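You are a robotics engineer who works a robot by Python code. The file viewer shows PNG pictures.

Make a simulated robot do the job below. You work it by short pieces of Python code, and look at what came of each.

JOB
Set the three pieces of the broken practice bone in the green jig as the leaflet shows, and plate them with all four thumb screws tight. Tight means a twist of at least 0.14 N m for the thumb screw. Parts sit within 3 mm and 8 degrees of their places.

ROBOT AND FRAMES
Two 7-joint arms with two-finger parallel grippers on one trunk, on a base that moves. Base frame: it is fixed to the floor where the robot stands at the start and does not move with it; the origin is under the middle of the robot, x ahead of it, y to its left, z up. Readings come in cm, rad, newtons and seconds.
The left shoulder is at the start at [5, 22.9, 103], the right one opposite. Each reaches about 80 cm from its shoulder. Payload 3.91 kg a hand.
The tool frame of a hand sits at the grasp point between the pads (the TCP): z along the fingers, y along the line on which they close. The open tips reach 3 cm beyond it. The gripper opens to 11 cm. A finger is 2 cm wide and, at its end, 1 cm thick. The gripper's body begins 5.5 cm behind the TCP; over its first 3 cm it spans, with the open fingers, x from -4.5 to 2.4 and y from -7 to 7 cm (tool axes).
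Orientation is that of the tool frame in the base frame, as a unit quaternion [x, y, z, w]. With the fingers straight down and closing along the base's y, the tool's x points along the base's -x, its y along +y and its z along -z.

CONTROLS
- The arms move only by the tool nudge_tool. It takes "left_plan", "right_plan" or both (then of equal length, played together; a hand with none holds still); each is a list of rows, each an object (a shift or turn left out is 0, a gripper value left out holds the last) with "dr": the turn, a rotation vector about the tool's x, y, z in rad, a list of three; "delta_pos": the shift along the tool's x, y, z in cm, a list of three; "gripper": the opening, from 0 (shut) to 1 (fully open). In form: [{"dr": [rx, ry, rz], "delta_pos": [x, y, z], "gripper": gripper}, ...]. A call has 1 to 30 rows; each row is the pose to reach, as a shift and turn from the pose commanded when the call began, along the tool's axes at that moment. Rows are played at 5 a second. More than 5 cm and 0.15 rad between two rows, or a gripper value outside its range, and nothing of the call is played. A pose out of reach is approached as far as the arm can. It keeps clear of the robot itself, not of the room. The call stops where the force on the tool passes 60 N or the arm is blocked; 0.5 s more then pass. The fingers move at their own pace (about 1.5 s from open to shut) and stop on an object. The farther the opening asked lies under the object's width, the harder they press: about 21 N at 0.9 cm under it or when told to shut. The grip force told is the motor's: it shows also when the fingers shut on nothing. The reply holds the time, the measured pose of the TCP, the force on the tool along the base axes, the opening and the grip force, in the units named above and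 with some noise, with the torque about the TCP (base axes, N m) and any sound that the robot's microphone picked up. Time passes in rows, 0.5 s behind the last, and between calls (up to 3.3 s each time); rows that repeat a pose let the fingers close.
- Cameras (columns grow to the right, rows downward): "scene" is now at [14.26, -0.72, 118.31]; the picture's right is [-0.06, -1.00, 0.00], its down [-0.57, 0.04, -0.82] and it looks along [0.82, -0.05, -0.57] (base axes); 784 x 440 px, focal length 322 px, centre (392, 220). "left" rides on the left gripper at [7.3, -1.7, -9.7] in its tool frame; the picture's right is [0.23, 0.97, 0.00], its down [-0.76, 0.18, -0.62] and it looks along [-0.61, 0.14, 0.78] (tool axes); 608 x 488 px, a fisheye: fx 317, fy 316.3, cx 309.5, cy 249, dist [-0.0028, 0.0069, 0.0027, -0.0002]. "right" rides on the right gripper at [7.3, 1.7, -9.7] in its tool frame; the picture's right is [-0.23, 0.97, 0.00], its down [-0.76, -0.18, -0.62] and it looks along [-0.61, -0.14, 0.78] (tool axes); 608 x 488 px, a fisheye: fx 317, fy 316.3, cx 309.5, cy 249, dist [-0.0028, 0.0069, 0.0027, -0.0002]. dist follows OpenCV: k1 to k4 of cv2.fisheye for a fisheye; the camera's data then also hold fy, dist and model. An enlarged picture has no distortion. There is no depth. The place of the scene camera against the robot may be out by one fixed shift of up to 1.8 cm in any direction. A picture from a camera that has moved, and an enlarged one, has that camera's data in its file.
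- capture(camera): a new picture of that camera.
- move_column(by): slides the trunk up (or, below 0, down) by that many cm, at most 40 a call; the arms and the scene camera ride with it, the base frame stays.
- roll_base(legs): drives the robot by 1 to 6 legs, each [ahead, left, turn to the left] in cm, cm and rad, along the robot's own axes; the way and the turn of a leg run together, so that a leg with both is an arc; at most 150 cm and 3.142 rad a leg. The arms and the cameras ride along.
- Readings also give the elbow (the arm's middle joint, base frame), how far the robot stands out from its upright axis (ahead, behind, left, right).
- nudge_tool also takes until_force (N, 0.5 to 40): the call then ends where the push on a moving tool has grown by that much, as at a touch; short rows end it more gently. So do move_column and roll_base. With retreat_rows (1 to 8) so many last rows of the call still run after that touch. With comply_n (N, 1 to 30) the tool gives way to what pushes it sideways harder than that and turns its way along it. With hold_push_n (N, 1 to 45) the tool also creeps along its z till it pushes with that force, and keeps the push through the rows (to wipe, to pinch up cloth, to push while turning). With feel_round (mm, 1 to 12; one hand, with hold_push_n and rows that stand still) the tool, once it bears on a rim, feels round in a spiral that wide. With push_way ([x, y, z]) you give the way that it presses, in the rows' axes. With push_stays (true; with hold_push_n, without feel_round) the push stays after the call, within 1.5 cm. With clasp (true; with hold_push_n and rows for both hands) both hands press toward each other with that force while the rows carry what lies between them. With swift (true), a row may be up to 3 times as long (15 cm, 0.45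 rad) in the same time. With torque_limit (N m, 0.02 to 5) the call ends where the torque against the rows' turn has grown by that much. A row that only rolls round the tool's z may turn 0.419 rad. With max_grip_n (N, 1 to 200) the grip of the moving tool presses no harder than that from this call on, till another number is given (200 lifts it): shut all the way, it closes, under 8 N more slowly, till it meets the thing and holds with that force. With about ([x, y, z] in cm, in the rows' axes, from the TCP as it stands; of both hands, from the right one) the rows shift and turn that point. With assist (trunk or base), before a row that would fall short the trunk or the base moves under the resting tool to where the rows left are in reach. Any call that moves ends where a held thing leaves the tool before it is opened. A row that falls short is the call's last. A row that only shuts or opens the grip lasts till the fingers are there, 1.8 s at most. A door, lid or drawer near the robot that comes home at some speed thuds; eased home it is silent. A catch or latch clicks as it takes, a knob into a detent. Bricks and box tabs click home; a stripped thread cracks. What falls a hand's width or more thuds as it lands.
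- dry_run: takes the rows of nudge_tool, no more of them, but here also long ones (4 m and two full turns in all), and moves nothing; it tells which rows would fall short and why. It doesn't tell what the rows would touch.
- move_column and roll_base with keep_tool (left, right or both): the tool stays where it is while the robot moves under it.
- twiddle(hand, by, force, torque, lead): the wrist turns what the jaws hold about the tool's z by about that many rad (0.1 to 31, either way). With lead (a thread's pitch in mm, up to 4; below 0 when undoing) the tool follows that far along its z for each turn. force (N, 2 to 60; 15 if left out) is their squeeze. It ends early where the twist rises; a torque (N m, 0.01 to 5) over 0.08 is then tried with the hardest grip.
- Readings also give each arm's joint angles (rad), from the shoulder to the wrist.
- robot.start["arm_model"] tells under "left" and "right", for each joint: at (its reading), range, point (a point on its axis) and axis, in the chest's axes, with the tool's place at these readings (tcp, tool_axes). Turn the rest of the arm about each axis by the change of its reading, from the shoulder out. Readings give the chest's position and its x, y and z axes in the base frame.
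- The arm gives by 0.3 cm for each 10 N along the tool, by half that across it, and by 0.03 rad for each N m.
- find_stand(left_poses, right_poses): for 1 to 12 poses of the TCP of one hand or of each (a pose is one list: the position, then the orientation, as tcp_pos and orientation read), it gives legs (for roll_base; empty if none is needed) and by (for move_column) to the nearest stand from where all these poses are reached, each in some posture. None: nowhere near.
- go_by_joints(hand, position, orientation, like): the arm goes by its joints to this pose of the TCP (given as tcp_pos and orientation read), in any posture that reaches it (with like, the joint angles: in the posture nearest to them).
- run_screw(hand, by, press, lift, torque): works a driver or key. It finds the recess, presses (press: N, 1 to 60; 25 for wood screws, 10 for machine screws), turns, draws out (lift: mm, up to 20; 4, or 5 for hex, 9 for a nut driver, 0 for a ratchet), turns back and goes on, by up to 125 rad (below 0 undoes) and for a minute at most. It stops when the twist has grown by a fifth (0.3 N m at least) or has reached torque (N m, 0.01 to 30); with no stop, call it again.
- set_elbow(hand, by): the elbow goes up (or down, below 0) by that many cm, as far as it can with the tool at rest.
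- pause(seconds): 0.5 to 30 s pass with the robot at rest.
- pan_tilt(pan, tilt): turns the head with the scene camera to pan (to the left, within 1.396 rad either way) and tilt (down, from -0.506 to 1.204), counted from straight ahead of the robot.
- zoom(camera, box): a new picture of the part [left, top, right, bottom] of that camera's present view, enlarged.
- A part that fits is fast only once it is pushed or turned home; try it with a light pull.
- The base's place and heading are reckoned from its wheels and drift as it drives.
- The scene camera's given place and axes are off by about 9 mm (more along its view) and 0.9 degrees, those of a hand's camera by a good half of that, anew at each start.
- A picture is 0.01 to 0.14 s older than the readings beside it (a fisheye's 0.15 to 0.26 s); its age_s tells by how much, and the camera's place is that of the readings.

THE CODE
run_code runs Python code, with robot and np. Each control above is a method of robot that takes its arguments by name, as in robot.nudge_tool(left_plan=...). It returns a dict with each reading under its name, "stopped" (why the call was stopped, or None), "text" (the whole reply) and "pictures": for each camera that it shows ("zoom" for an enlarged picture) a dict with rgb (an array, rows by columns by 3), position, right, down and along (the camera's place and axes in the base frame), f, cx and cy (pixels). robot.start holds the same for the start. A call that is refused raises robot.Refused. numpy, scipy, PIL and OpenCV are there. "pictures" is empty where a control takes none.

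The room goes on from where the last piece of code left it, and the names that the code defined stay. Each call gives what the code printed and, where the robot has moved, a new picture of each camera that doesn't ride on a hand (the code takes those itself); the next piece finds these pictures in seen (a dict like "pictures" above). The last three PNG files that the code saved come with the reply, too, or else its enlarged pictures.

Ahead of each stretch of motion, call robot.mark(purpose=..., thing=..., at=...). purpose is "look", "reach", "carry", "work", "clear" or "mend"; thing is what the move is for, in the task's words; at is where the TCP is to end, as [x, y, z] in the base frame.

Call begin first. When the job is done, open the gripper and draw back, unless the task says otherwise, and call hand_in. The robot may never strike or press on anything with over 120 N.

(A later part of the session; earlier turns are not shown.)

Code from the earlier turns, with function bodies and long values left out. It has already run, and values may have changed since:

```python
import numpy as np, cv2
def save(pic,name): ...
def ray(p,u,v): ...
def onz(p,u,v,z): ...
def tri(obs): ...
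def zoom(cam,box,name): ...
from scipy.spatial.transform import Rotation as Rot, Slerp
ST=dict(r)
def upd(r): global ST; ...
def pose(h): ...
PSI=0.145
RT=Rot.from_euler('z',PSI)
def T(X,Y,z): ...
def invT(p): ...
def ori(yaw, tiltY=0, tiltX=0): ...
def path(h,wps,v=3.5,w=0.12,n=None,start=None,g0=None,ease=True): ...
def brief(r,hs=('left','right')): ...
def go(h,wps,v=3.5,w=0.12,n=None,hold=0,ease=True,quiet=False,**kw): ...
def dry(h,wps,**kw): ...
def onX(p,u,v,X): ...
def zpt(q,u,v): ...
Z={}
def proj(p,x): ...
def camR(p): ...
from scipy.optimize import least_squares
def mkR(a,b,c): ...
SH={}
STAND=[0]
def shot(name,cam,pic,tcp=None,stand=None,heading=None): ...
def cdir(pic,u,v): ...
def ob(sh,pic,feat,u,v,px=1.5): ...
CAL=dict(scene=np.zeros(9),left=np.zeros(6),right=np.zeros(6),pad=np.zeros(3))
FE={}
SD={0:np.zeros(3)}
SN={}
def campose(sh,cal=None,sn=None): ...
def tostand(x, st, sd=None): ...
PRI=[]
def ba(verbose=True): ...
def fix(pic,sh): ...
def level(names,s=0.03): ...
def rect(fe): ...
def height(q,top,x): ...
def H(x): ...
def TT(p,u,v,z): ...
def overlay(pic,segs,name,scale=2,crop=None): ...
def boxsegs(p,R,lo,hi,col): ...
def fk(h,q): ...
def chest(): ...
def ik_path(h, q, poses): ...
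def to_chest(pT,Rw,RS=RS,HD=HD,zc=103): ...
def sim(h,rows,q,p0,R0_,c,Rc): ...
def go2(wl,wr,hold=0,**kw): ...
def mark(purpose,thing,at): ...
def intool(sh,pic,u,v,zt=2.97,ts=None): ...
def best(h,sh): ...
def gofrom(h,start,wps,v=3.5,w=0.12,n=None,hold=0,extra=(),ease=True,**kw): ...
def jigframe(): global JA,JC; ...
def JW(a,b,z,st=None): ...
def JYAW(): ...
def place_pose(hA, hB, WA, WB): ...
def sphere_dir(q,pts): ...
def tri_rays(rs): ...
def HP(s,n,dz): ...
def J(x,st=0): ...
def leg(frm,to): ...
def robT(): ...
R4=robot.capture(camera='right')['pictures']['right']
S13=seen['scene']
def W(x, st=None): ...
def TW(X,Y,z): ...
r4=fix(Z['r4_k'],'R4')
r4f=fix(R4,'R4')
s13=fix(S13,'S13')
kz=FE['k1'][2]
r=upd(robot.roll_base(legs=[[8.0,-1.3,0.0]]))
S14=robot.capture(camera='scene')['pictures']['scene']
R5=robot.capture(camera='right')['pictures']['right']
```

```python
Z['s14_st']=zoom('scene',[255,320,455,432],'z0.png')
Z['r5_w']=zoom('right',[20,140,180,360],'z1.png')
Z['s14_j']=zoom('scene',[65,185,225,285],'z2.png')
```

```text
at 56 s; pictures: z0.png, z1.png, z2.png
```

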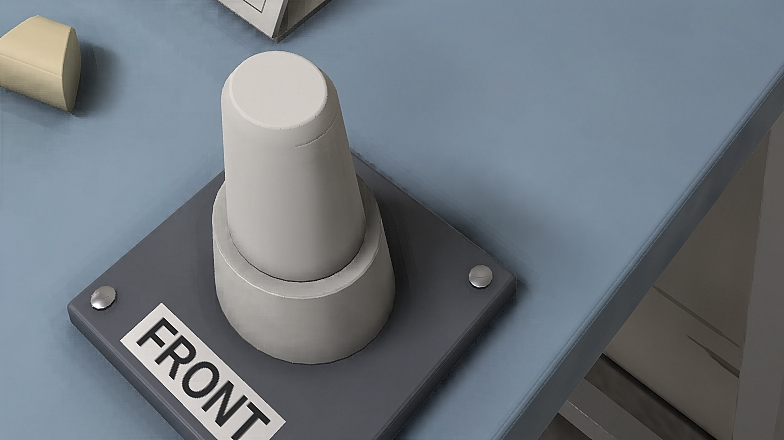

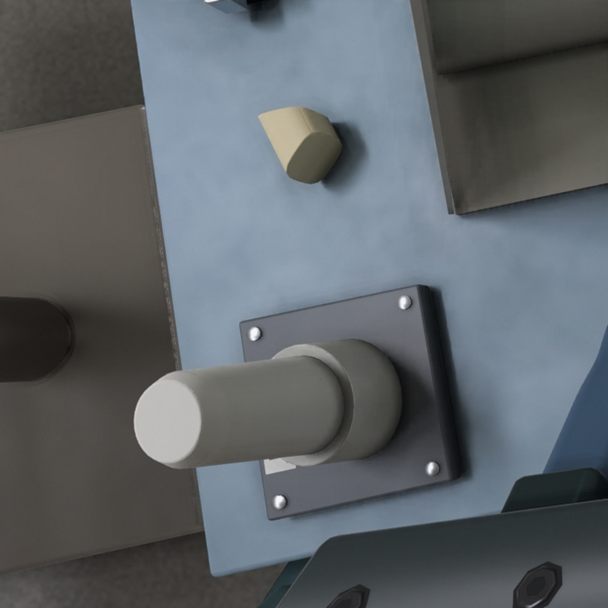

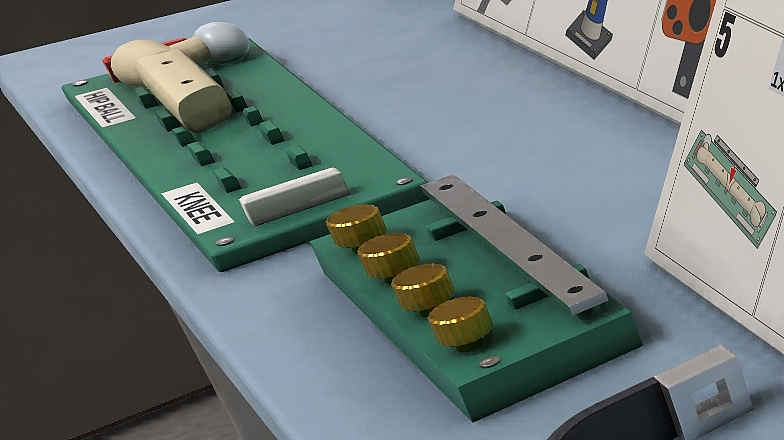

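```python
for f,u,v in [('jFL',80,83.5),('jFR',225,241.5),('jBR',404.5,181),('pl1',446,187.5),('pl2',480,214),('pl3',535,257.5),('pl4',575,289.5),('tR',489.5,361.5),('h1',166.5,62),('h2',187,82)]: ob('S14',Z['s14_j'],f,u,v,1.5)
for f,u,v in [('stFL',103,297.5),('stBR',480.5,276)]: ob('S14',Z['s14_st'],f,u,v,1.5)
for f,u,v in [('stFL',255,333.5),('stFR',280,502),('stBR',433,468),('stBL',405,302.5)]: ob('R5',Z['r5_w'],f,u,v,1.5)
ob('R4',Z['r4_w'],'stBL',424,361)
for f,u,v in [('k1',277,169.5),('k2',261,74),('lfbase',225,526),('strut',166,356)]: ob('R5',Z['r5_k'],f,u,v,1.5)
PRI.append(lambda fe:[(fe['k1'][2]-fe['hip2'][2])/0.08,(fe['k2'][2]-fe['hip2'][2])/0.08,(fe['stBL'][2]-fe['stFL'][2])/0.03])
ba(False)
for k in CAL: print(k,CAL[k].round(3))
print(SD); print([(k,invT(FE[k]).round(2)) for k in ('k1','k2','lfbase','strut','stFL')],np.linalg.norm(FE['k1']-FE['k2']))
r5=fix(Z['r5_k'],'R5'); r5f=fix(R5,'R5')
print('rail',[W(onz(r5f,u,v,95.5)).round(1) for u,v in [(430,40),(490,170),(510,280)]],[W(onz(r5f,u,v,95.5)).round(1) for u,v in [(443,40),(504,170),(524,280)]],'railbottom',W(onz(r5,480,270,83.5)).round(1),'rear',W(onz(r5,400,280,80.05)).round(1))
def kneeframe():
    k1,k2=tostand(FE['k1'],STAND[0]),tostand(FE['k2'],STAND[0]); e=k2-k1; e[2]=0; e/=np.linalg.norm(e); return k2,e,np.array([e[1],-e[0],0])
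k2,ek,nk=kneeframe()
def K(x): return np.array([(x-k2)@ek,(x-k2)@nk,x[2]]).round(2)
print('outline',[K(onz(r5,u,v,z)) for u,v,z in [(253,230,81.4),(311,217,81.4),(236,272,81.8),(348,268,81.8),(264,326,81.8),(325,318,81.8),(290,289,81.8),(226,38,81.9),(280,40,81.9),(285,215,82.5)]])
def knee_grasp(gam,rho,s0,h):
    k2,ek,nk=kneeframe()
    Rb=mkR(ek,nk,[0,0,-1]); R_=Rot.from_rotvec(-ek*rho)*Rot.from_rotvec(nk*gam)*Rb
    low=k2+ek*s0; low[2]=k2[2]-2.4+h
    p=low-R_.apply([-0.97,0,2.96]); p-=nk*((p+R_.apply([0,0,2.0])-k2)@nk)
    return p,R_
pk,Rk=knee_grasp(np.radians(25),np.radians(3),-5.1,0.35); print(W(pk).round(2),RT.inv().apply(Rk.as_matrix().T).round(2))
def segdist_leaf(P):
    # distance of points (table frame) to the leaflet board
    a=np.array([16.3,80.3]);b=np.array([31.7,106.4]); q=P[:,[0,2]]; t=np.clip((q-a)@(b-a)/((b-a)@(b-a)),0,1); d=np.linalg.norm(q-(a+t[:,None]*(b-a)),axis=1)
    return np.hypot(d,np.maximum(0,-105.3-P[:,1]))
def clear(rows,start,q0):
    c,Rc=chest(); o=sim('right',rows,q0,*start,c,Rc)
    for (q,e) in o:
        pts,axs,tc,Rt=fk('right',q); Pw=np.array([W(Rc@x+c) for x in pts]); 
        fa=np.linspace(Pw[3],Pw[5],15); 
        box=np.array([W(Rc@(tc+Rt@np.array([x,y,z]))+c) for x,y,z in [(x,y,z) for x in(-2.2,2.2) for y in(-5.9,5.9) for z in(-5.5,-10)]+[(9.5,y,z) for y in(-.5,4) for z in (-9,-13)]+[(-4.5,y,-8) for y in(-3,3)]])
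        railc=min((47.7 if b[2]<96.5 else 49.7)-b[0] for b in box)
        print('tcp',W(Rc@tc+c).round(1),'e',round(e,3),'elb',Pw[3].round(0),'forearm-leaf',(segdist_leaf(fa).min()-4.6).round(1),'hand-leaf',segdist_leaf(box).min().round(1),'hand-rail',round(railc,1),'elb-wall',round(49.7-5.5-Pw[3][0],1),'j',q.round(1))
    return o[-1][0]
zk=Rk.apply([0,0,1]); st=best('right','R5')
wps=[(TW(39.3,-106,98),Slerp([0,1],Rot.concatenate([st[1],Rk]))(0.5),0.42),(pk-zk*5.5,Rk,0.42)]
rows=path('right',wps,v=2.5,start=st); clear(rows,st,ST['right_joint angles']); print(robot.dry_run(right_plan=rows)['text'])
rows2=path('right',wps+[(pk,Rk,0.42)],v=2.5,start=st); print('full'); clear(rows2[-3:],st,sim('right',rows2,ST['right_joint angles'],*st,*chest())[-4][0]); print(robot.dry_run(right_plan=rows2)['text'])
```

```text
scene [-9.100e-01  1.302e+00 -2.453e+00  5.000e-03 -1.000e-02 -1.000e-03
  3.430e-01 -7.930e-01  1.060e-01]
left [ 0.033  0.281  0.131  0.     0.001 -0.002]
right [-0.242 -0.422  0.657 -0.009  0.01  -0.005]
pad [-0.035  0.028 -0.049]
{0: array([0., 0., 0.]), 1: array([ 3.62412495, -1.96338922, -0.0255383 ]), 2: array([ 3.61602037, -1.87016777, -0.02550349])}
[('k1', array([ 40.6 , -90.26,  82.5 ])), ('k2', array([ 40.85, -85.76,  82.49])), ('lfbase', array([  35.06, -104.71,   80.58])), ('strut', array([ 34.09, -96.45,  80.56])), ('stFL', array([   5.22, -109.25,   81.54]))] 4.511438242727479
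rail [array([  47.7, -101.4,   95.5]), array([  48.4, -112.4,   95.5]), array([  47.9, -119.9,   95.5])] [array([  48.9, -101.4,   95.5]), array([  49.7, -112.5,   95.5]), array([  49.1, -120.2,   95.5])] railbottom [ 47.8 -97.2  83.5] rear [ 45.5 -94.7  80. ]
outline [array([-6.28, -1.39, 81.4 ]), array([-6.06,  1.3 , 81.4 ]), array([-8.41, -2.48, 81.8 ]), array([-8.96,  2.46, 81.8 ]), array([-11.05,  -1.64,  81.8 ]), array([-11.09,   1.07,  81.8 ]), array([-9.54, -0.24, 81.8 ]), array([ 2.53, -1.21, 81.9 ]), array([ 2.09,  1.19, 81.9 ]), array([-6.65, -0.  , 82.5 ])]
[ 40.45 -91.22  83.53] [[ 0.05  0.91  0.42]
 [ 1.   -0.08  0.05]
 [ 0.08  0.42 -0.91]]
tcp [  35.7 -114.9  101.8] e 0.0 elb [  39. -155.  105.] forearm-leaf 19.5 hand-leaf 11.6 hand-rail 8.9 elb-wall 4.8 j [ 2.2  1.6 -1.7  2.1 -1.7  1.3  0.3]
tcp [  36.4 -113.5  101.4] e 0.0 elb [  40. -153.  105.] forearm-leaf 17.9 hand-leaf 9.9 hand-rail 8.1 elb-wall 4.5 j [ 2.1  1.5 -1.7  2.1 -1.7  1.3  0.3]
tcp [  37.5 -111.4  100.6] e 0.0 elb [  40. -151.  106.] forearm-leaf 15.6 hand-leaf 7.5 hand-rail 7.0 elb-wall 4.3 j [ 2.1  1.4 -1.8  2.  -1.7  1.2  0.3]
tcp [  38.5 -109.3   99.6] e 0.0 elb [  40. -149.  107.] forearm-leaf 13.3 hand-leaf 5.3 hand-rail 6.0 elb-wall 4.2 j [ 2.1  1.4 -1.8  1.9 -1.7  1.2  0.2]
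tcp [  39.1 -107.1   98.6] e 0.0 elb [  40. -147.  108.] forearm-leaf 11.0 hand-leaf 3.5 hand-rail 5.4 elb-wall 4.2 j [ 2.1  1.3 -1.8  1.8 -1.6  1.2  0.2]
tcp [  39.4 -105.    97.5] e 0.0 elb [  40. -145.  108.] forearm-leaf 8.8 hand-leaf 3.0 hand-rail 5.0 elb-wall 4.4 j [ 2.   1.2 -1.8  1.7 -1.6  1.2  0.2]
tcp [  39.7 -103.    96.2] e 0.0 elb [  40. -143.  109.] forearm-leaf 6.7 hand-leaf 1.6 hand-rail 4.8 elb-wall 4.7 j [ 2.   1.1 -1.8  1.6 -1.6  1.1  0.2]
tcp [  39.9 -100.9   94.9] e 0.0 elb [  39. -140.  109.] forearm-leaf 4.8 hand-leaf 2.3 hand-rail 4.5 elb-wall 5.2 j [ 1.9  1.1 -1.8  1.5 -1.6  1.1  0.2]
tcp [ 40.  -99.   93.4] e 0.0 elb [  38. -138.  109.] forearm-leaf 3.4 hand-leaf 3.2 hand-rail 4.3 elb-wall 5.8 j [ 1.9  1.  -1.8  1.4 -1.5  1.1  0.1]
tcp [ 40.1 -97.   91.7] e 0.0 elb [  38. -136.  108.] forearm-leaf 2.5 hand-leaf 4.1 hand-rail 2.2 elb-wall 6.5 j [ 1.8  0.9 -1.9  1.3 -1.5  1.1  0.1]
tcp [ 40.1 -95.1  90.1] e 0.0 elb [  37. -133.  108.] forearm-leaf 2.3 hand-leaf 5.0 hand-rail 2.1 elb-wall 7.5 j [ 1.8  0.8 -1.8  1.2 -1.5  1.1  0.1]
tcp [ 40.1 -93.9  88.9] e 0.0 elb [  36. -132.  107.] forearm-leaf 2.1 hand-leaf 5.6 hand-rail 2.1 elb-wall 8.3 j [ 1.8  0.8 -1.8  1.1 -1.5  1.1  0. ]
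tcp [ 40.1 -93.5  88.5] e 0.0 elb [  36. -131.  107.] forearm-leaf 2.0 hand-leaf 5.8 hand-rail 2.1 elb-wall 8.6 j [ 1.8  0.8 -1.8  1.1 -1.4  1.1  0. ]
every row is in reach
full
tcp [ 40.3 -91.8  85.2] e 0.0 elb [  35. -129.  106.] forearm-leaf 2.6 hand-leaf 7.7 hand-rail 1.8 elb-wall 9.7 j [ 1.7  0.7 -1.8  1.  -1.4  1.  -0. ]
tcp [ 40.4 -91.4  83.9] e 0.0 elb [  34. -129.  105.] forearm-leaf 3.1 hand-leaf 8.4 hand-rail 1.7 elb-wall 10.1 j [ 1.6  0.7 -1.8  0.9 -1.4  1.  -0. ]
tcp [ 40.5 -91.2  83.5] e 0.0 elb [  34. -129.  105.] forearm-leaf 3.2 hand-leaf 8.6 hand-rail 1.7 elb-wall 10.2 j [ 1.6  0.7 -1.8  0.9 -1.4  1.  -0.1]
every row is in reach
at 56 s; pictures: scene
```

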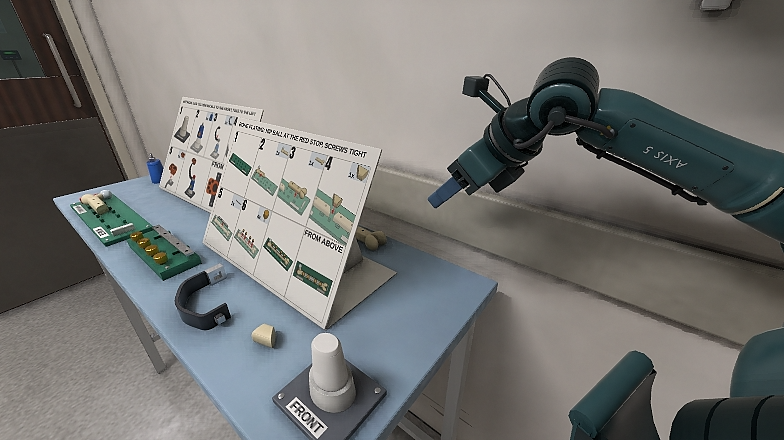

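```python
wps=[(TW(40.2,-110,94.5),Slerp([0,1],Rot.concatenate([st[1],Rk]))(0.45),0.42),(TW(40.5,-100,89.5),Slerp([0,1],Rot.concatenate([st[1],Rk]))(0.85),0.42),(pk-zk*4.8+0.2*nk,Rk,0.42)]
rows=path('right',wps,v=2.0,start=st); clear(rows[3::2],st,sim('right',rows,ST['right_joint angles'],*st,*chest())[2][0])
mark('reach','knee piece of the practice bone',pk)
r=upd(robot.nudge_tool(right_plan=rows+[rows[-1]])); brief(r,('right',))
R6=robot.capture(camera='right')['pictures']['right']; shot('R6','right',R6); save(R6,'right.png')
Z['r6_k']=zoom('right',[190,90,450,350],'z1.png')
print(W(pose('right')[0]).round(1),W(ST['right_elbow']).round(1),SH['R6']['d'])
```

```text
tcp [  38.3 -113.5   98.3] e 0.0 elb [  40. -154.  105.] forearm-leaf 16.8 hand-leaf 9.0 hand-rail 6.3 elb-wall 4.6 j [ 2.1  1.5 -1.8  2.  -1.7  1.2  0.2]
tcp [  39.9 -111.3   95.6] e 0.0 elb [  40. -152.  105.] forearm-leaf 13.9 hand-leaf 7.4 hand-rail 4.6 elb-wall 4.3 j [ 2.   1.5 -1.8  1.9 -1.7  1.1  0.2]
tcp [  40.3 -108.5   93.4] e 0.0 elb [  40. -149.  106.] forearm-leaf 10.7 hand-leaf 7.0 hand-rail 4.1 elb-wall 4.1 j [ 2.   1.4 -1.9  1.8 -1.7  1.1  0.2]
tcp [  40.5 -105.1   91.5] e 0.0 elb [  40. -145.  107.] forearm-leaf 7.2 hand-leaf 5.3 hand-rail 1.9 elb-wall 4.2 j [ 1.9  1.2 -1.9  1.7 -1.6  1.1  0.2]
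tcp [  40.5 -101.4   90. ] e 0.0 elb [  39. -140.  108.] forearm-leaf 4.1 hand-leaf 5.3 hand-rail 1.8 elb-wall 5.0 j [ 1.9  1.1 -1.9  1.5 -1.6  1.   0.2]
tcp [ 40.5 -97.8  88.8] e 0.0 elb [  38. -136.  108.] forearm-leaf 2.7 hand-leaf 5.9 hand-rail 1.7 elb-wall 6.3 j [ 1.8  0.9 -1.9  1.3 -1.5  1.   0.1]
tcp [ 40.4 -94.4  88.1] e 0.0 elb [  36. -132.  107.] forearm-leaf 2.5 hand-leaf 6.2 hand-rail 1.8 elb-wall 8.0 j [ 1.8  0.8 -1.9  1.1 -1.4  1.   0. ]
tcp [ 40.3 -93.2  87.9] e 0.0 elb [  35. -131.  107.] forearm-leaf 2.2 hand-leaf 6.3 hand-rail 1.8 elb-wall 8.8 j [ 1.8  0.8 -1.9  1.  -1.4  1.   0. ]
stopped: None t 59.9
right pos [117.62, -83.05, 87.9] q [0.664, 0.715, 0.168, -0.14] F [-0.2, 0.3, 0.4] T [0.0, -0.02, 0.0] w 4.66 gf 0.0 j [1.735, 0.763, -1.836, 1.047, -1.45, 1.061, 0.01] elb [117.44, -121.02, 106.58]
  > right joints allow a turn about the tool's z of: [2.967, -2.967]
  > stops so far: 1
[ 40.4 -93.2  87.9] [  35.7 -130.9  106.6] [ 0.14 -0.01 -0.  ]
at 60 s; pictures: scene, right.png, z1.png
```

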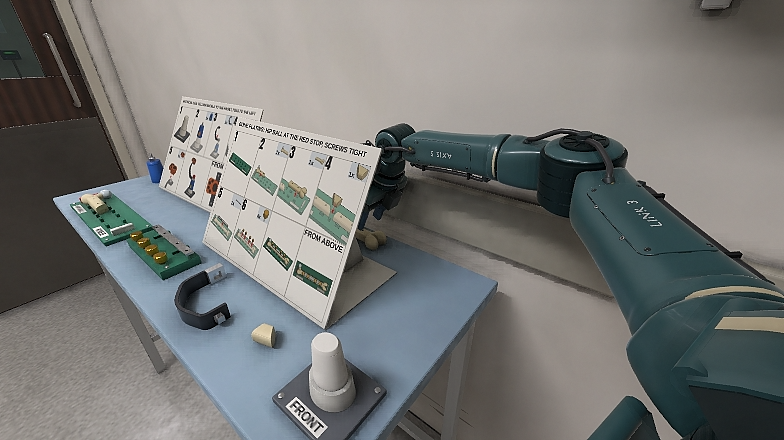

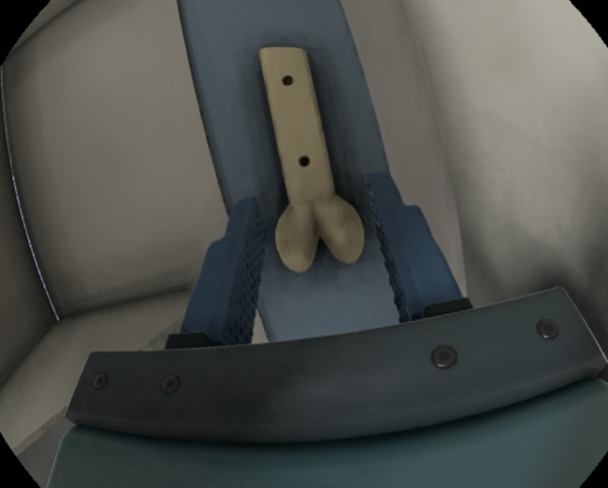

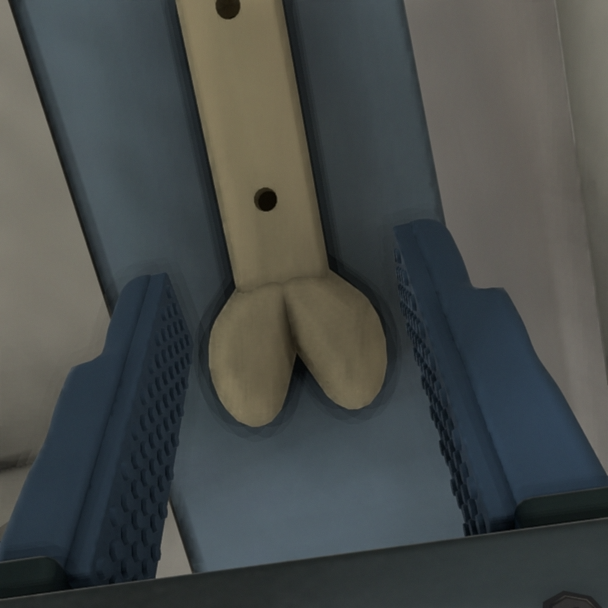

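```python
ob('R6',Z['r6_k'],'k1',265.5,199,1.5); ob('R6',Z['r6_k'],'k2',228,7,2.5)
for sx,sy,u,v in [(1,-1,168,272),(1,1,394,227)]: ob('R6',Z['r6_k'],('pad','R6',sx,sy,4.64),u,v,1.5)
ba(False); print([(k,invT(FE[k]).round(2)) for k in ('k1','k2')],np.linalg.norm(FE['k1']-FE['k2']),SN['R6'].round(3))
k2,ek,nk=kneeframe(); r6=fix(Z['r6_k'],'R6'); r5=fix(Z['r5_k'],'R5'); r4=fix(Z['r4_k'],'R4'); sk=fix(Z['s13_k'],'S13')
def kray(q,u,v,st):
    d=SD[st]; Rz=Rot.from_euler('z',-d[2]); c=np.array([75,-30,0.]); o=Rz.apply(q['position']-c-[d[0],d[1],0])+c; dr=Rz.apply(ray(q,u,v))
    e=FE['k2']-FE['k1']; e[2]=0; e/=np.linalg.norm(e); M=np.array([e,[e[1],-e[0],0],[0,0,1]]); return M@(o-[FE['k2'][0],FE['k2'][1],FE['k2'][2]-2.4]),M@dr
sil={0:[(r6,2,[(208,360),(215,322),(235,291),(215,398),(235,422),(256,427),(277,413),(290,385),(297,355)]),(sk,1,[(282,230),(290,204),(308,194),(330,207),(349,232),(355,262),(345,281),(327,285),(300,276),(285,255)]),(r5,2,[(236,272),(243,243),(245,312),(265,327),(283,310)])],
     1:[(r6,2,[(331,270),(365,295),(384,330),(386,365),(375,397),(355,409),(335,402),(315,382),(299,356)]),(sk,1,[(335,182),(360,177),(385,185),(401,208),(404,232),(395,250),(375,258)]),(r5,2,[(330,230),(348,268),(343,303),(326,318),(305,305)])]}
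EL=[]
for i in (0,1):
    rs=[kray(q,u,v,st_) for q,st_,pts in sil[i] for u,v in pts]
    def f(x):
        Rz=Rot.from_euler('z',x[6]).as_matrix(); out=[]
        for o,d in rs:
            o2=Rz.T@(o-x[:3])/x[3:6]; d2=Rz.T@d/x[3:6]; out.append(np.linalg.norm(np.cross(o2,d2))/np.linalg.norm(d2)-1)
        return out
    s=least_squares(f,[-8.5,(-1.2,1.2)[i],1.6,2.5,1.2,1.6,0]); EL.append(s.x); print(s.x.round(2),np.abs(s.fun).max().round(3))
g3=np.stack(np.meshgrid(np.arange(-12,4,.08),np.arange(-3,3,.08),np.arange(0,4,.08),indexing='ij'),-1).reshape(-1,3)
def inel(x): return (((g3-x[:3])@Rot.from_euler('z',x[6]).as_matrix()/x[3:6])**2).sum(1)<1
for send in (-6.5,-7.1):
    sh_=(g3[:,0]>send)&(g3[:,0]<2.25-0.55*g3[:,1])&((g3[:,1]/1.3)**2+((g3[:,2]-1.2)/1.6)**2<1)&(g3[:,2]<2.4)
    m=sh_|inel(EL[0])|inel(EL[1]); wgt=sh_*1.+inel(EL[0])+inel(EL[1]); print('com',g3[m].mean(0).round(2),m.sum()*.08**3,(g3.T@wgt/wgt.sum()).round(2))
out=(inel(EL[0])|inel(EL[1]))&(np.abs(g3[:,1])>1.28)
for gam in (15,20,25):
    n_=np.array([np.cos(np.radians(gam)),np.sin(np.radians(gam))]); print(gam,'s0 min',(((g3[out][:,[0,2]]@n_).max()-0.35*n_[1])/n_[0]).round(2))
```

```text
[('k1', array([ 40.72, -90.07,  82.4 ])), ('k2', array([ 40.98, -85.59,  82.43]))] 4.492084818692355 [ 0.037 -0.065 -0.006 -0.    -0.    -0.   ]
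[-8.6  -1.26  1.4   2.07  1.23  1.78  0.25] 0.067
[-8.61  1.23  1.4   2.    1.22  1.75 -0.17] 0.07
com [-4.86 -0.04  1.28] 85.26284800000002 [-4.86 -0.04  1.28]
com [-4.91 -0.03  1.28] 87.38099200000002 [-4.93 -0.03  1.28]
15 s0 min -6.34
20 s0 min -6.2
25 s0 min -6.03
at 60 s; pictures: none, as the robot has not moved
```

```python
pk,Rk=knee_grasp(np.radians(25),np.radians(3),-5.45,0.38); print(W(pk).round(2))
st=best('right','R6')
r=gofrom('right',st,[(pk,Rk,0.4)],v=1.3,extra=[0.0,0.0])
Z['r7']=zoom('right',[190,60,450,320],'z0.png'); shot('R7','right',Z['r7'])
print(W(pose('right')[0]).round(2))
```

```text
[ 40.55 -91.39  83.49]
stopped: None t 62.2
right pos [117.25, -81.01, 83.42] q [0.663, 0.717, 0.163, -0.139] F [0.4, -0.1, 0.6] T [-0.02, -0.04, 0.02] w 2.58 gf 20.5 j [1.628, 0.67, -1.822, 0.895, -1.428, 1.002, -0.051] elb [115.86, -118.83, 104.22]
  > right joints allow a turn about the tool's z of: [3.142, -2.967]
  > stops so far: 1
[ 40.36 -91.23  83.42]
at 62 s; pictures: scene, z0.png
```

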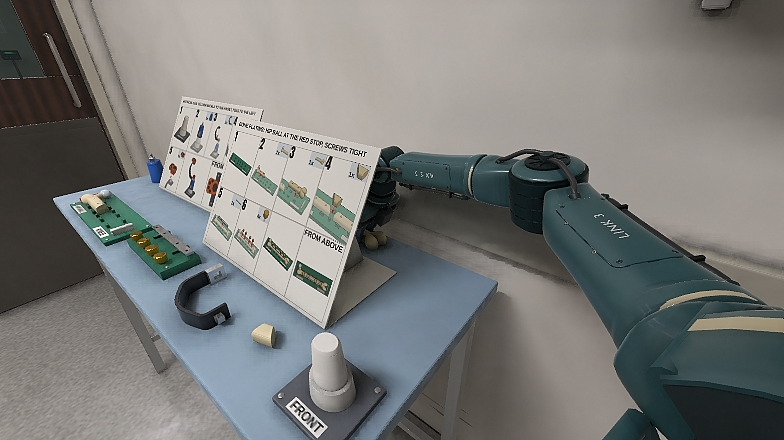

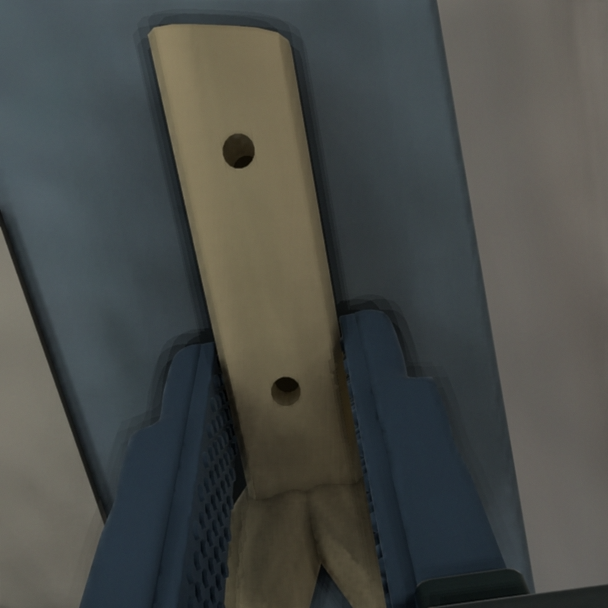

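```python
st=best('right','R7')
mark('carry','knee piece out from behind the leaflet',TW(34,-117,99))
r=gofrom('right',st,[(st[0]+[0,0,2.8]-ek*1.6,st[1])],v=0.8,hold=1)
Z['r8']=zoom('right',[190,60,450,320],'z0.png'); shot('R8','right',Z['r8'])
```

```text
stopped: None t 63.6
right pos [117.5, -82.64, 86.3] q [0.664, 0.716, 0.162, -0.14] F [-0.2, 0.2, -1.1] T [0.03, -0.02, -0.03] w 2.58 gf 21.0 j [1.716, 0.74, -1.862, 1.016, -1.426, 1.035, -0.002] elb [116.96, -120.95, 106.52]
  > right joints allow a turn about the tool's z of: [2.967, -2.967]
  > stops so far: 1
at 64 s; pictures: scene, z0.png
```

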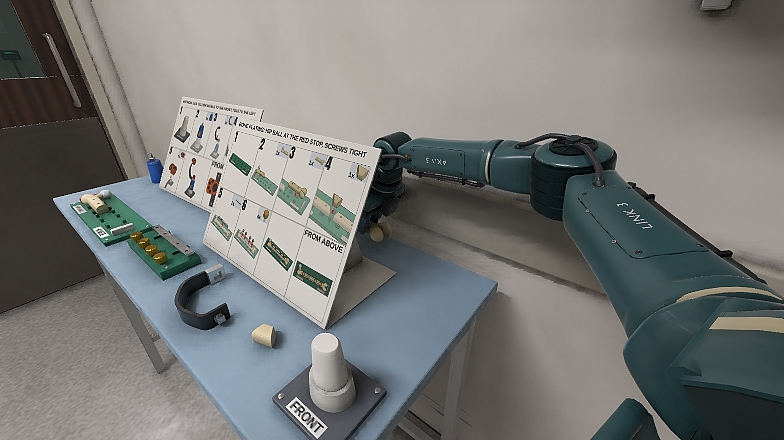

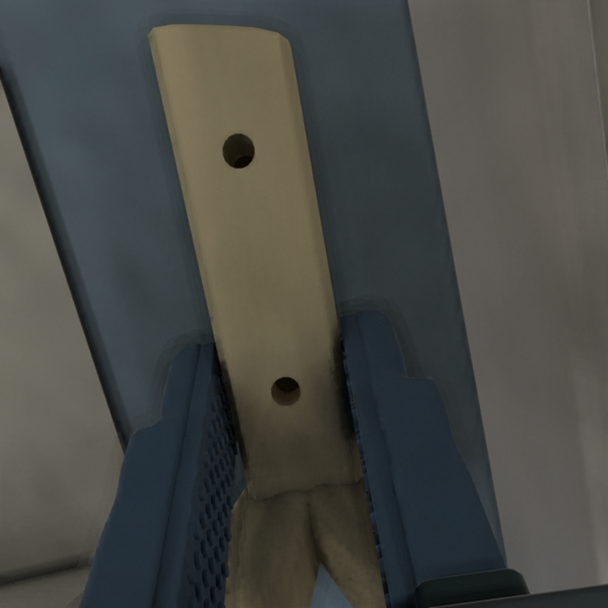

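```python
st=best('right','R8')
wr=[(TW(40.5,-100,88.8),st[1]),(TW(40.2,-110,92.5),st[1]),(TW(36,-119,99),st[1])]
rows=path('right',wr,v=2.2,start=st); clear(rows[::2],st,ST['right_joint angles'])
c,Rc=chest(); lw=c+Rc@np.array([32,36,-2.0])
lrows=path('left',[(lw,pose('left')[1])],n=len(rows))
print(robot.dry_run(left_plan=lrows,right_plan=rows)['text'])
```

```text
tcp [ 40.4 -93.2  86.5] e 0.0 elb [  35. -131.  106.] forearm-leaf 2.7 hand-leaf 7.1 hand-rail 1.7 elb-wall 8.8 j [ 1.7  0.7 -1.9  1.  -1.4  1.   0. ]
tcp [ 40.5 -95.9  87.4] e 0.0 elb [  37. -134.  107.] forearm-leaf 2.9 hand-leaf 6.7 hand-rail 1.6 elb-wall 7.3 j [ 1.8  0.8 -1.9  1.2 -1.5  1.   0.1]
tcp [  40.5 -100.    88.8] e 0.0 elb [  39. -138.  108.] forearm-leaf 3.3 hand-leaf 6.0 hand-rail 1.6 elb-wall 5.6 j [ 1.8  1.  -1.9  1.4 -1.5  1.1  0.1]
tcp [  40.5 -104.1   90.2] e 0.0 elb [  40. -142.  108.] forearm-leaf 5.5 hand-leaf 5.3 hand-rail 1.6 elb-wall 4.6 j [ 1.9  1.1 -1.9  1.5 -1.5  1.1  0.1]
tcp [  40.4 -108.2   91.7] e 0.0 elb [  40. -146.  107.] forearm-leaf 8.7 hand-leaf 6.4 hand-rail 1.9 elb-wall 4.1 j [ 2.   1.3 -1.9  1.7 -1.6  1.2  0.2]
tcp [  39.8 -111.9   93.5] e 0.0 elb [  40. -149.  107.] forearm-leaf 12.0 hand-leaf 7.5 hand-rail 4.3 elb-wall 4.0 j [ 2.   1.4 -1.9  1.8 -1.6  1.3  0.2]
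tcp [  38.5 -115.2   95.7] e 0.0 elb [  40. -152.  106.] forearm-leaf 15.2 hand-leaf 7.9 hand-rail 5.6 elb-wall 4.2 j [ 2.1  1.5 -1.8  1.9 -1.6  1.4  0.2]
tcp [  36.7 -118.    98.1] e 0.0 elb [  40. -154.  105.] forearm-leaf 18.2 hand-leaf 9.6 hand-rail 7.4 elb-wall 4.5 j [ 2.2  1.5 -1.8  2.  -1.5  1.5  0.2]
tcp [  36. -119.   99.] e 0.0 elb [  40. -154.  105.] forearm-leaf 19.3 hand-leaf 10.5 hand-rail 8.1 elb-wall 4.6 j [ 2.2  1.5 -1.8  2.1 -1.5  1.5  0.3]
every row is in reach
at 64 s; pictures: scene
```

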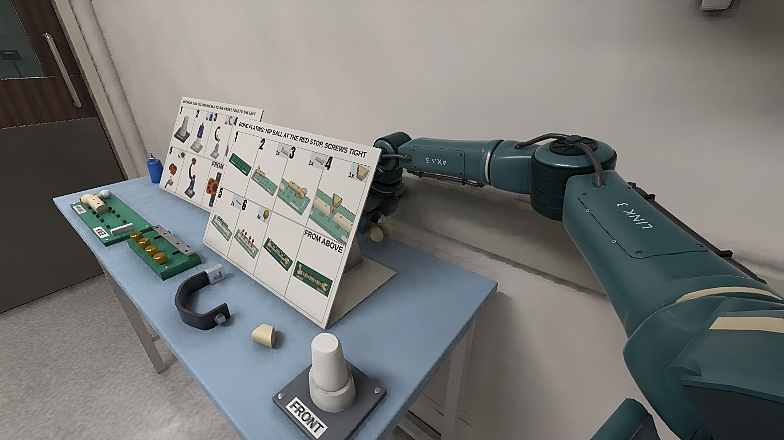

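```python
r=upd(robot.nudge_tool(left_plan=lrows,right_plan=rows)); brief(r)
Z['r9']=zoom('right',[190,60,450,320],'z0.png'); shot('R9','right',Z['r9'])
Z['s15']=zoom('scene',[380,160,510,260],'z1.png'); shot('S15','scene',Z['s15'])
```

```text
stopped: None t 67.2
left pos [40.6, -103.09, 101.41] q [0.087, 0.996, 0.003, 0.0] F [-1.0, -0.9, 0.4] T [0.0, 0.02, -0.03] w 4.32 gf 0.1 j [2.004, 1.403, -1.426, 2.084, 1.937, -2.018, -0.78] elb [19.68, -119.87, 106.78]
right pos [116.05, -109.16, 98.85] q [0.663, 0.717, 0.165, -0.139] F [0.4, -0.6, -0.7] T [0.03, -0.03, -0.02] w 2.58 gf 20.9 j [2.098, 1.543, -1.667, 2.068, -1.515, 1.538, 0.271] elb [124.12, -143.67, 104.7]
  > left joints allow a turn about the tool's z of: [2.094, -3.665]
  > right joints allow a turn about the tool's z of: [2.618, -3.142]
  > stops so far: 1
at 67 s; pictures: scene, z0.png, z1.png
```

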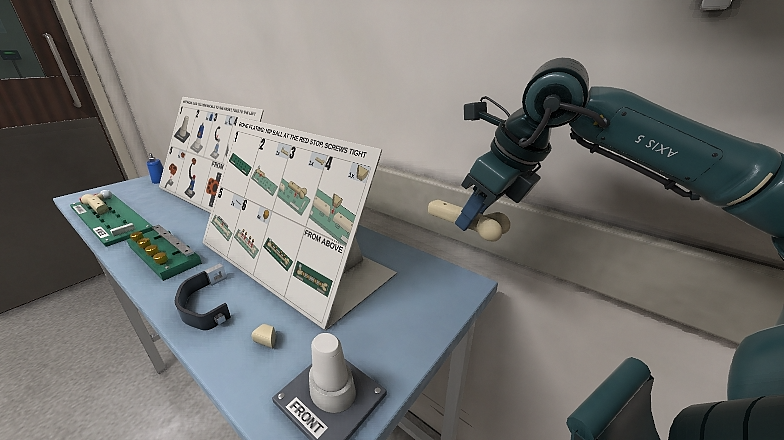

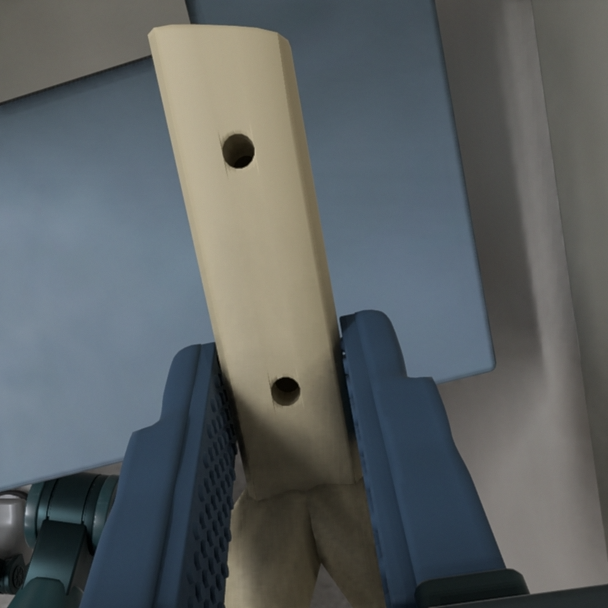

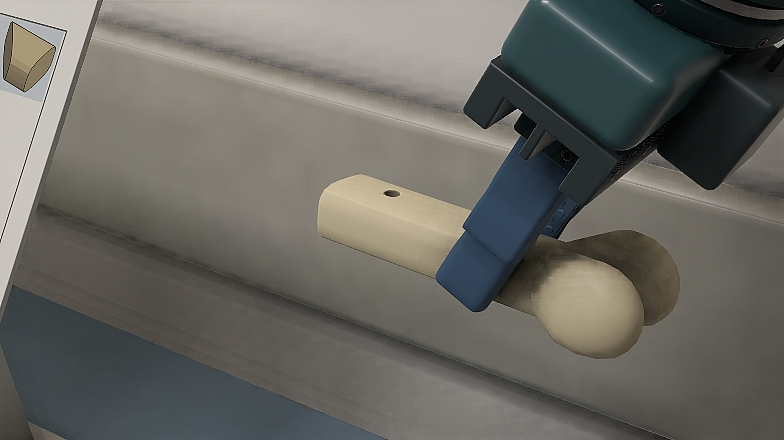

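```python
x,res=tri([(fix(Z['s13_w'],'S13'),660,201),(fix(Z['r4_w'],'R4'),191,441)]); print('stump top',W(x,1).round(1),res)
x,res=tri([(fix(Z['s14_st'],'S14'),278,89),(fix(Z['r5_w'],'R5'),168,420)]); print('stump top',W(x,2).round(1),res)
def robTrue():
    x,y,h=ST['robot x, y, heading']; return np.r_[W([x,y,0])[:2],h-SD[STAND[0]][2]-PSI]
a=robTrue(); b=np.array([-35,-137,0.]); cc=np.array([-31,-39,0.]); legs=[leg(a,b),leg(b,cc)]; print(a,legs)
c,Rc=chest(); hr=Rc.T@(pose('right')[0]-c); print(hr)
for t in np.linspace(0,1,6):
    dth=legs[0][2]*t+1e-9; M=np.array([[np.sin(dth)/dth,-(1-np.cos(dth))/dth],[(1-np.cos(dth))/dth,np.sin(dth)/dth]])
    p_=a[:2]+Rot.from_euler('z',a[2]).apply(np.r_[M@np.array(legs[0][:2])*t,0])[:2]; Rz=Rot.from_euler('z',a[2]+dth)
    print(p_.round(1),round(a[2]+dth,2),'hand',(p_+Rz.apply(hr)[:2]).round(1),'tip',(p_+Rz.apply(hr+[8,2.5,0])[:2]).round(1),'to leg',np.linalg.norm(p_-[3,-117.5]).round(1))
```

```text
stump top [   9.7 -113.8   90.3] [0.02 0.02]
stump top [   9.7 -113.8   90.3] [0.06 0.06]
[ -14.0539808  -145.3124181     1.25437675] [[-12.911255046363626, 20.329881373298818, -1.254376746243416], [4.0, 98.0, 0.0]]
[ 40.114317 -39.341586  -4.52    ]
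[ -14.1 -145.3] 1.25 hand [  35.8 -119.4] tip [  35.9 -111.1] to leg 32.6
[ -18.8 -145.9] 1.0 hand [  35.9 -133.2] tip [  38.1 -125.1] to leg 35.8
[ -23.6 -145.3] 0.75 hand [  32.6 -146.6] tip [  36.7 -139.3] to leg 38.5
[ -28.1 -143.5] 0.5 hand [  26.  -158.7] tip [  31.9 -152.7] to leg 40.5
[ -31.9 -140.7] 0.25 hand [  16.7 -168.9] tip [  23.8 -164.4] to leg 41.9
[ -35. -137.] 0.0 hand [   5.1 -176.3] tip [  13.1 -173.8] to leg 42.7
at 67 s; pictures: none, as the robot has not moved
```

```python
mark('carry','knee piece to the green jig',TW(9,-78,98.9))
r=upd(robot.roll_base(legs=legs)); brief(r); print(robTrue())
r=upd(robot.pan_tilt(pan=0.0,tilt=0.85))
STAND[0]=3; SD[3]=SD[2].copy()
S16=robot.capture(camera='scene')['pictures']['scene']; shot('S16','scene',S16)
R10=robot.capture(camera='right')['pictures']['right']; shot('R10','right',R10); save(R10,'right.png')
L11=robot.capture(camera='left')['pictures']['left']; shot('L11','left',L11); save(L11,'left.png')
```

```text
stopped: None t 79.3
left pos [67.75, 5.21, 101.36] q [0.659, 0.752, 0.002, 0.002] F [0.2, 0.1, 0.3] T [-0.02, 0.01, 0.03] w 4.32 gf 0.1 j [2.004, 1.403, -1.426, 2.082, 1.937, -2.019, -0.782] elb [45.43, 20.04, 106.49]
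right pos [84.01, -68.69, 98.7] q [0.959, 0.183, 0.216, -0.015] F [0.0, 0.1, -0.7] T [0.01, 0.01, -0.01] w 2.58 gf 20.7 j [2.098, 1.541, -1.667, 2.066, -1.515, 1.538, 0.269] elb [53.63, -86.62, 104.65]
  > stops so far: 1
[-3.05252849e+01 -3.51298050e+01 -1.26232538e-02]
at 81 s; pictures: scene, right.png, left.png
```

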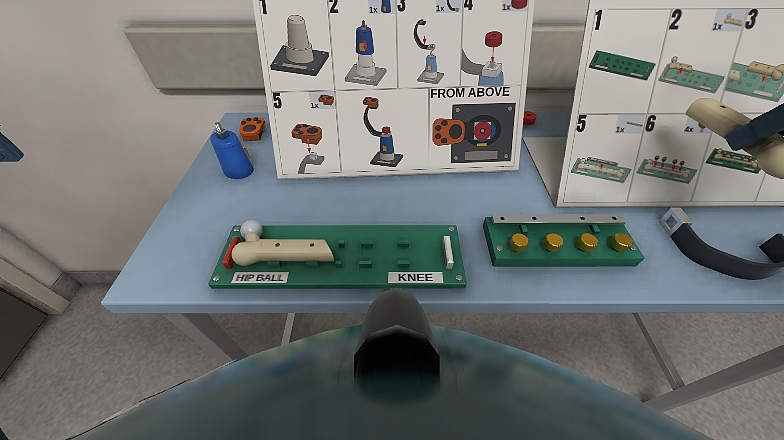

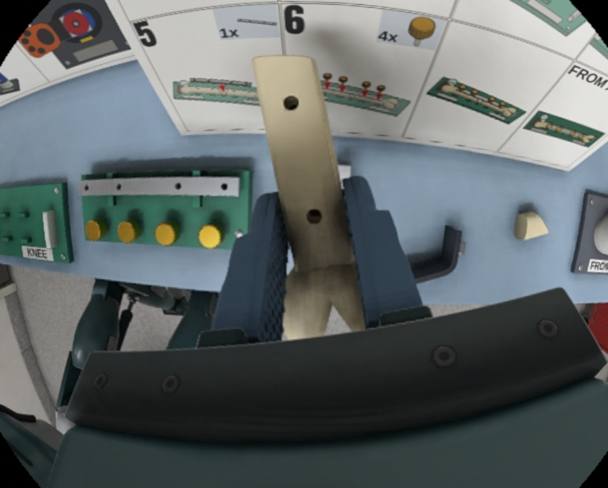

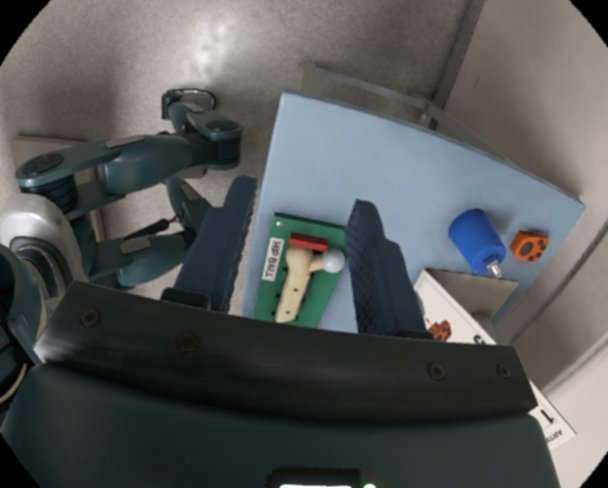

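```python
Z['s16_a']=zoom('scene',[203,213,343,292],'z0.png')
Z['s16_b']=zoom('scene',[333,213,473,292],'z1.png')
Z['s16_c']=zoom('scene',[480,195,650,280],'z2.png')
```

```text
at 81 s; pictures: z0.png, z1.png, z2.png
```

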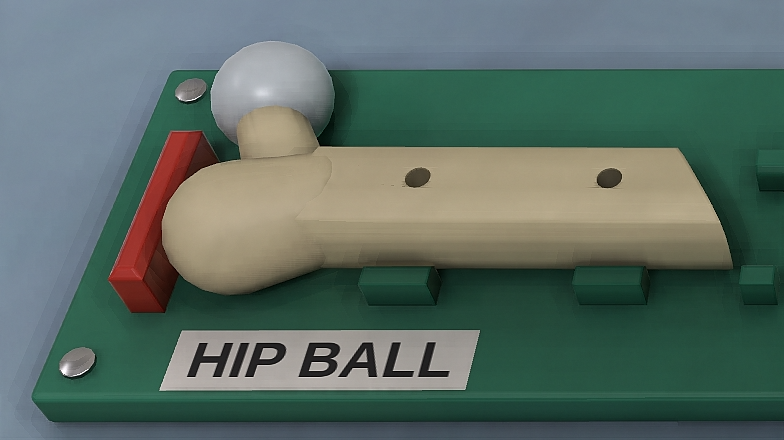

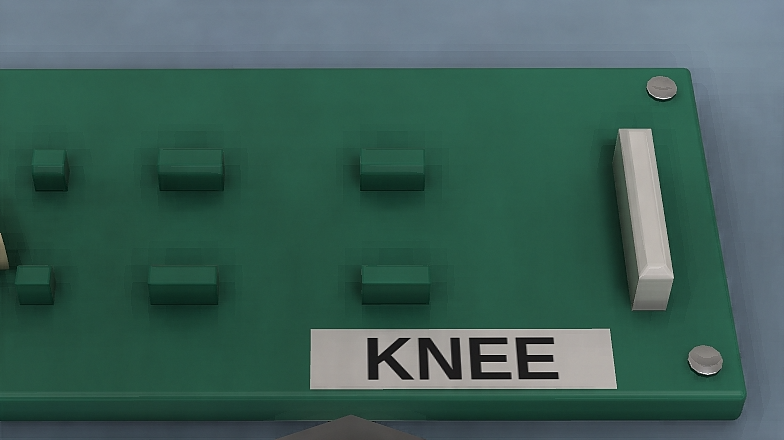

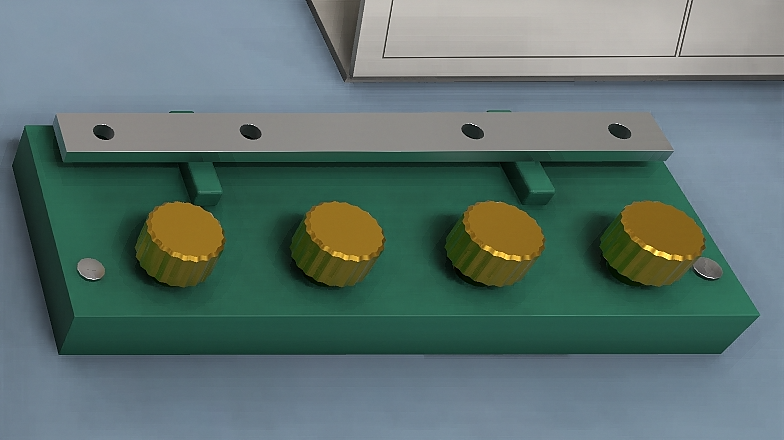

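```python
Z['r10_a']=zoom('right',[30,150,260,280],'z0.png')
Z['r10_w']=zoom('right',[490,175,608,285],'z1.png')
Z['l11']=zoom('left',[245,200,365,320],'z2.png')
```

```text
at 81 s; pictures: z0.png, z1.png, z2.png
```

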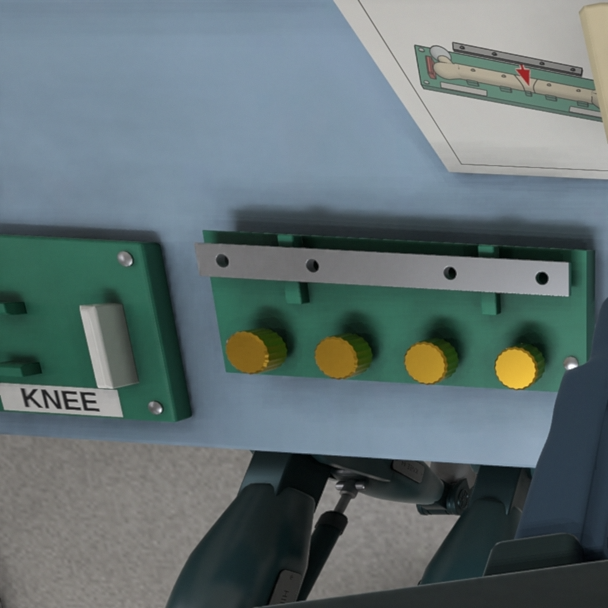

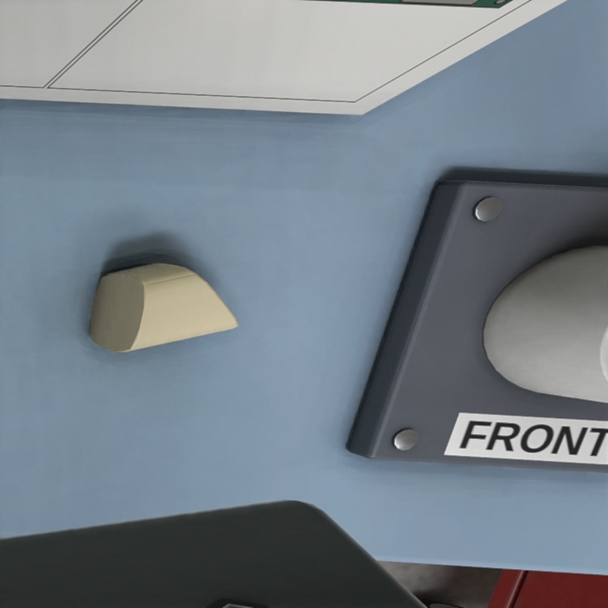

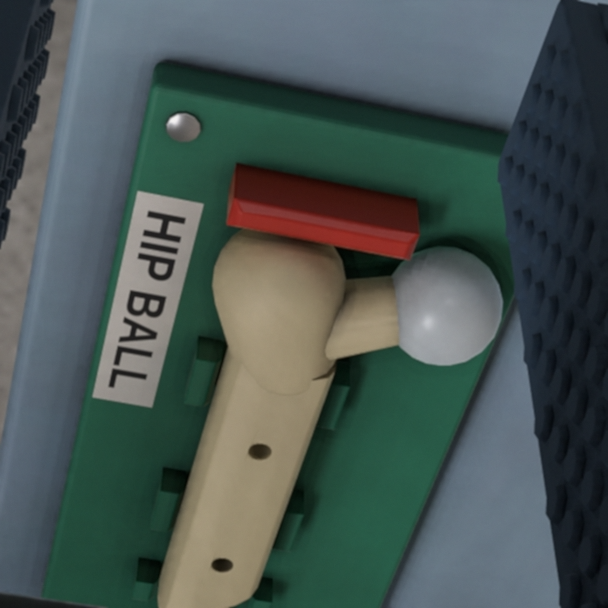

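```python
for q,L in [('s16_a',[('jBL',190.5,90),('jFL',77,362),('h1',418,177.5),('h2',609.5,177.5)]),('s16_b',[('jBR',661.5,87.5),('jFR',705,360)]),('s16_c',[('tL',91,268.5),('pl1',103.5,132),('pl2',250.5,132),('pl3',472.5,131.5),('pl4',619.5,131),('sc1',186,229),('sc2',344.5,229),('sc3',503,228.5),('sc4',663,228)])]:
    for f,u,v in L: ob('S16',Z[q],f,u,v,1.2)
for f,u,v in [('jBR',125,259),('jFR',155.5,408),('pl1',222,261),('pl2',313,265.5),('pl3',450,273),('pl4',542,278),('sc1',246.5,352),('sc2',335.5,357),('sc3',425,362),('sc4',516,367.5)]: ob('R10',Z['r10_a'],f,u,v,1)
for f,u,v in [('stBL',488.5,209),('stFL',405.5,439)]: ob('R10',Z['r10_w'],f,u,v,2)
for f,u,v in [('jFL',183.5,127),('h1',259.5,451.5),('h2',222,565)]: ob('L11',Z['l11'],f,u,v,2)
ba(False); jigframe()
for k in CAL: print(k,CAL[k].round(3))
print(SD[3],[(k,J(FE[k])) for k in ('h1','h2','pl1','pl4','sc1','sc2','sc3','sc4')],{k:SN[k][:3].round(2) for k in ('S16','R10','L11')})
tp,tR=best('right','R7'); r7=fix(Z['r7'],'R7'); zk_=(FE['k1'][2]+FE['k2'][2])/2
kA=tR.inv().apply(onz(r7,286,391,zk_)-tp); kB=tR.inv().apply(onz(r7,238.5,151,zk_)-tp); kup=tR.inv().apply([0,0,1]); print(kA,kB,np.linalg.norm(kA-kB),kup)
tp,tR=best('right','R9'); x,res=tri([(fix(Z['r9'],'R9'),238.5,151),(fix(Z['s15'],'S15'),392,193.5)]); print(tR.inv().apply(x-tp),res)
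Z['r10_k']=zoom('right',[190,60,450,320],'z0.png')
```

```text
scene [-9.520e-01  1.362e+00 -2.724e+00  6.000e-03 -1.000e-02 -2.000e-03
  5.180e-01 -8.480e-01 -9.600e-02]
left [ 0.046  0.274  0.131 -0.     0.001 -0.002]
right [-0.248 -0.438  0.644 -0.008  0.011 -0.006]
pad [-0.037  0.035 -0.042]
[ 2.04445232 -0.34397239 -0.02825732] [('h1', array([-0.54,  7.94, 83.67])), ('h2', array([-0.57,  3.43, 83.67])), ('pl1', array([  4.38, -22.61,  83.25])), ('pl4', array([  4.38, -38.4 ,  83.25])), ('sc1', array([ 5.000e-02, -2.376e+01,  8.399e+01])), ('sc2', array([ 3.000e-02, -2.825e+01,  8.399e+01])), ('sc3', array([ 4.000e-02, -3.274e+01,  8.399e+01])), ('sc4', array([ 4.000e-02, -3.725e+01,  8.399e+01]))] {'S16': array([ 0.  , -0.04, -0.02]), 'R10': array([-0.  ,  0.11,  0.02]), 'L11': array([-0.  ,  0.03,  0.01])}
[0.38597756 0.04735782 1.34311804] [4.53221096 0.05267827 3.24525225] 4.561731495399039 [ 0.41642983  0.04872003 -0.90786153]
[4.5035159  0.05080041 3.31198845] [0.02 0.02]
at 81 s; pictures: z0.png
```

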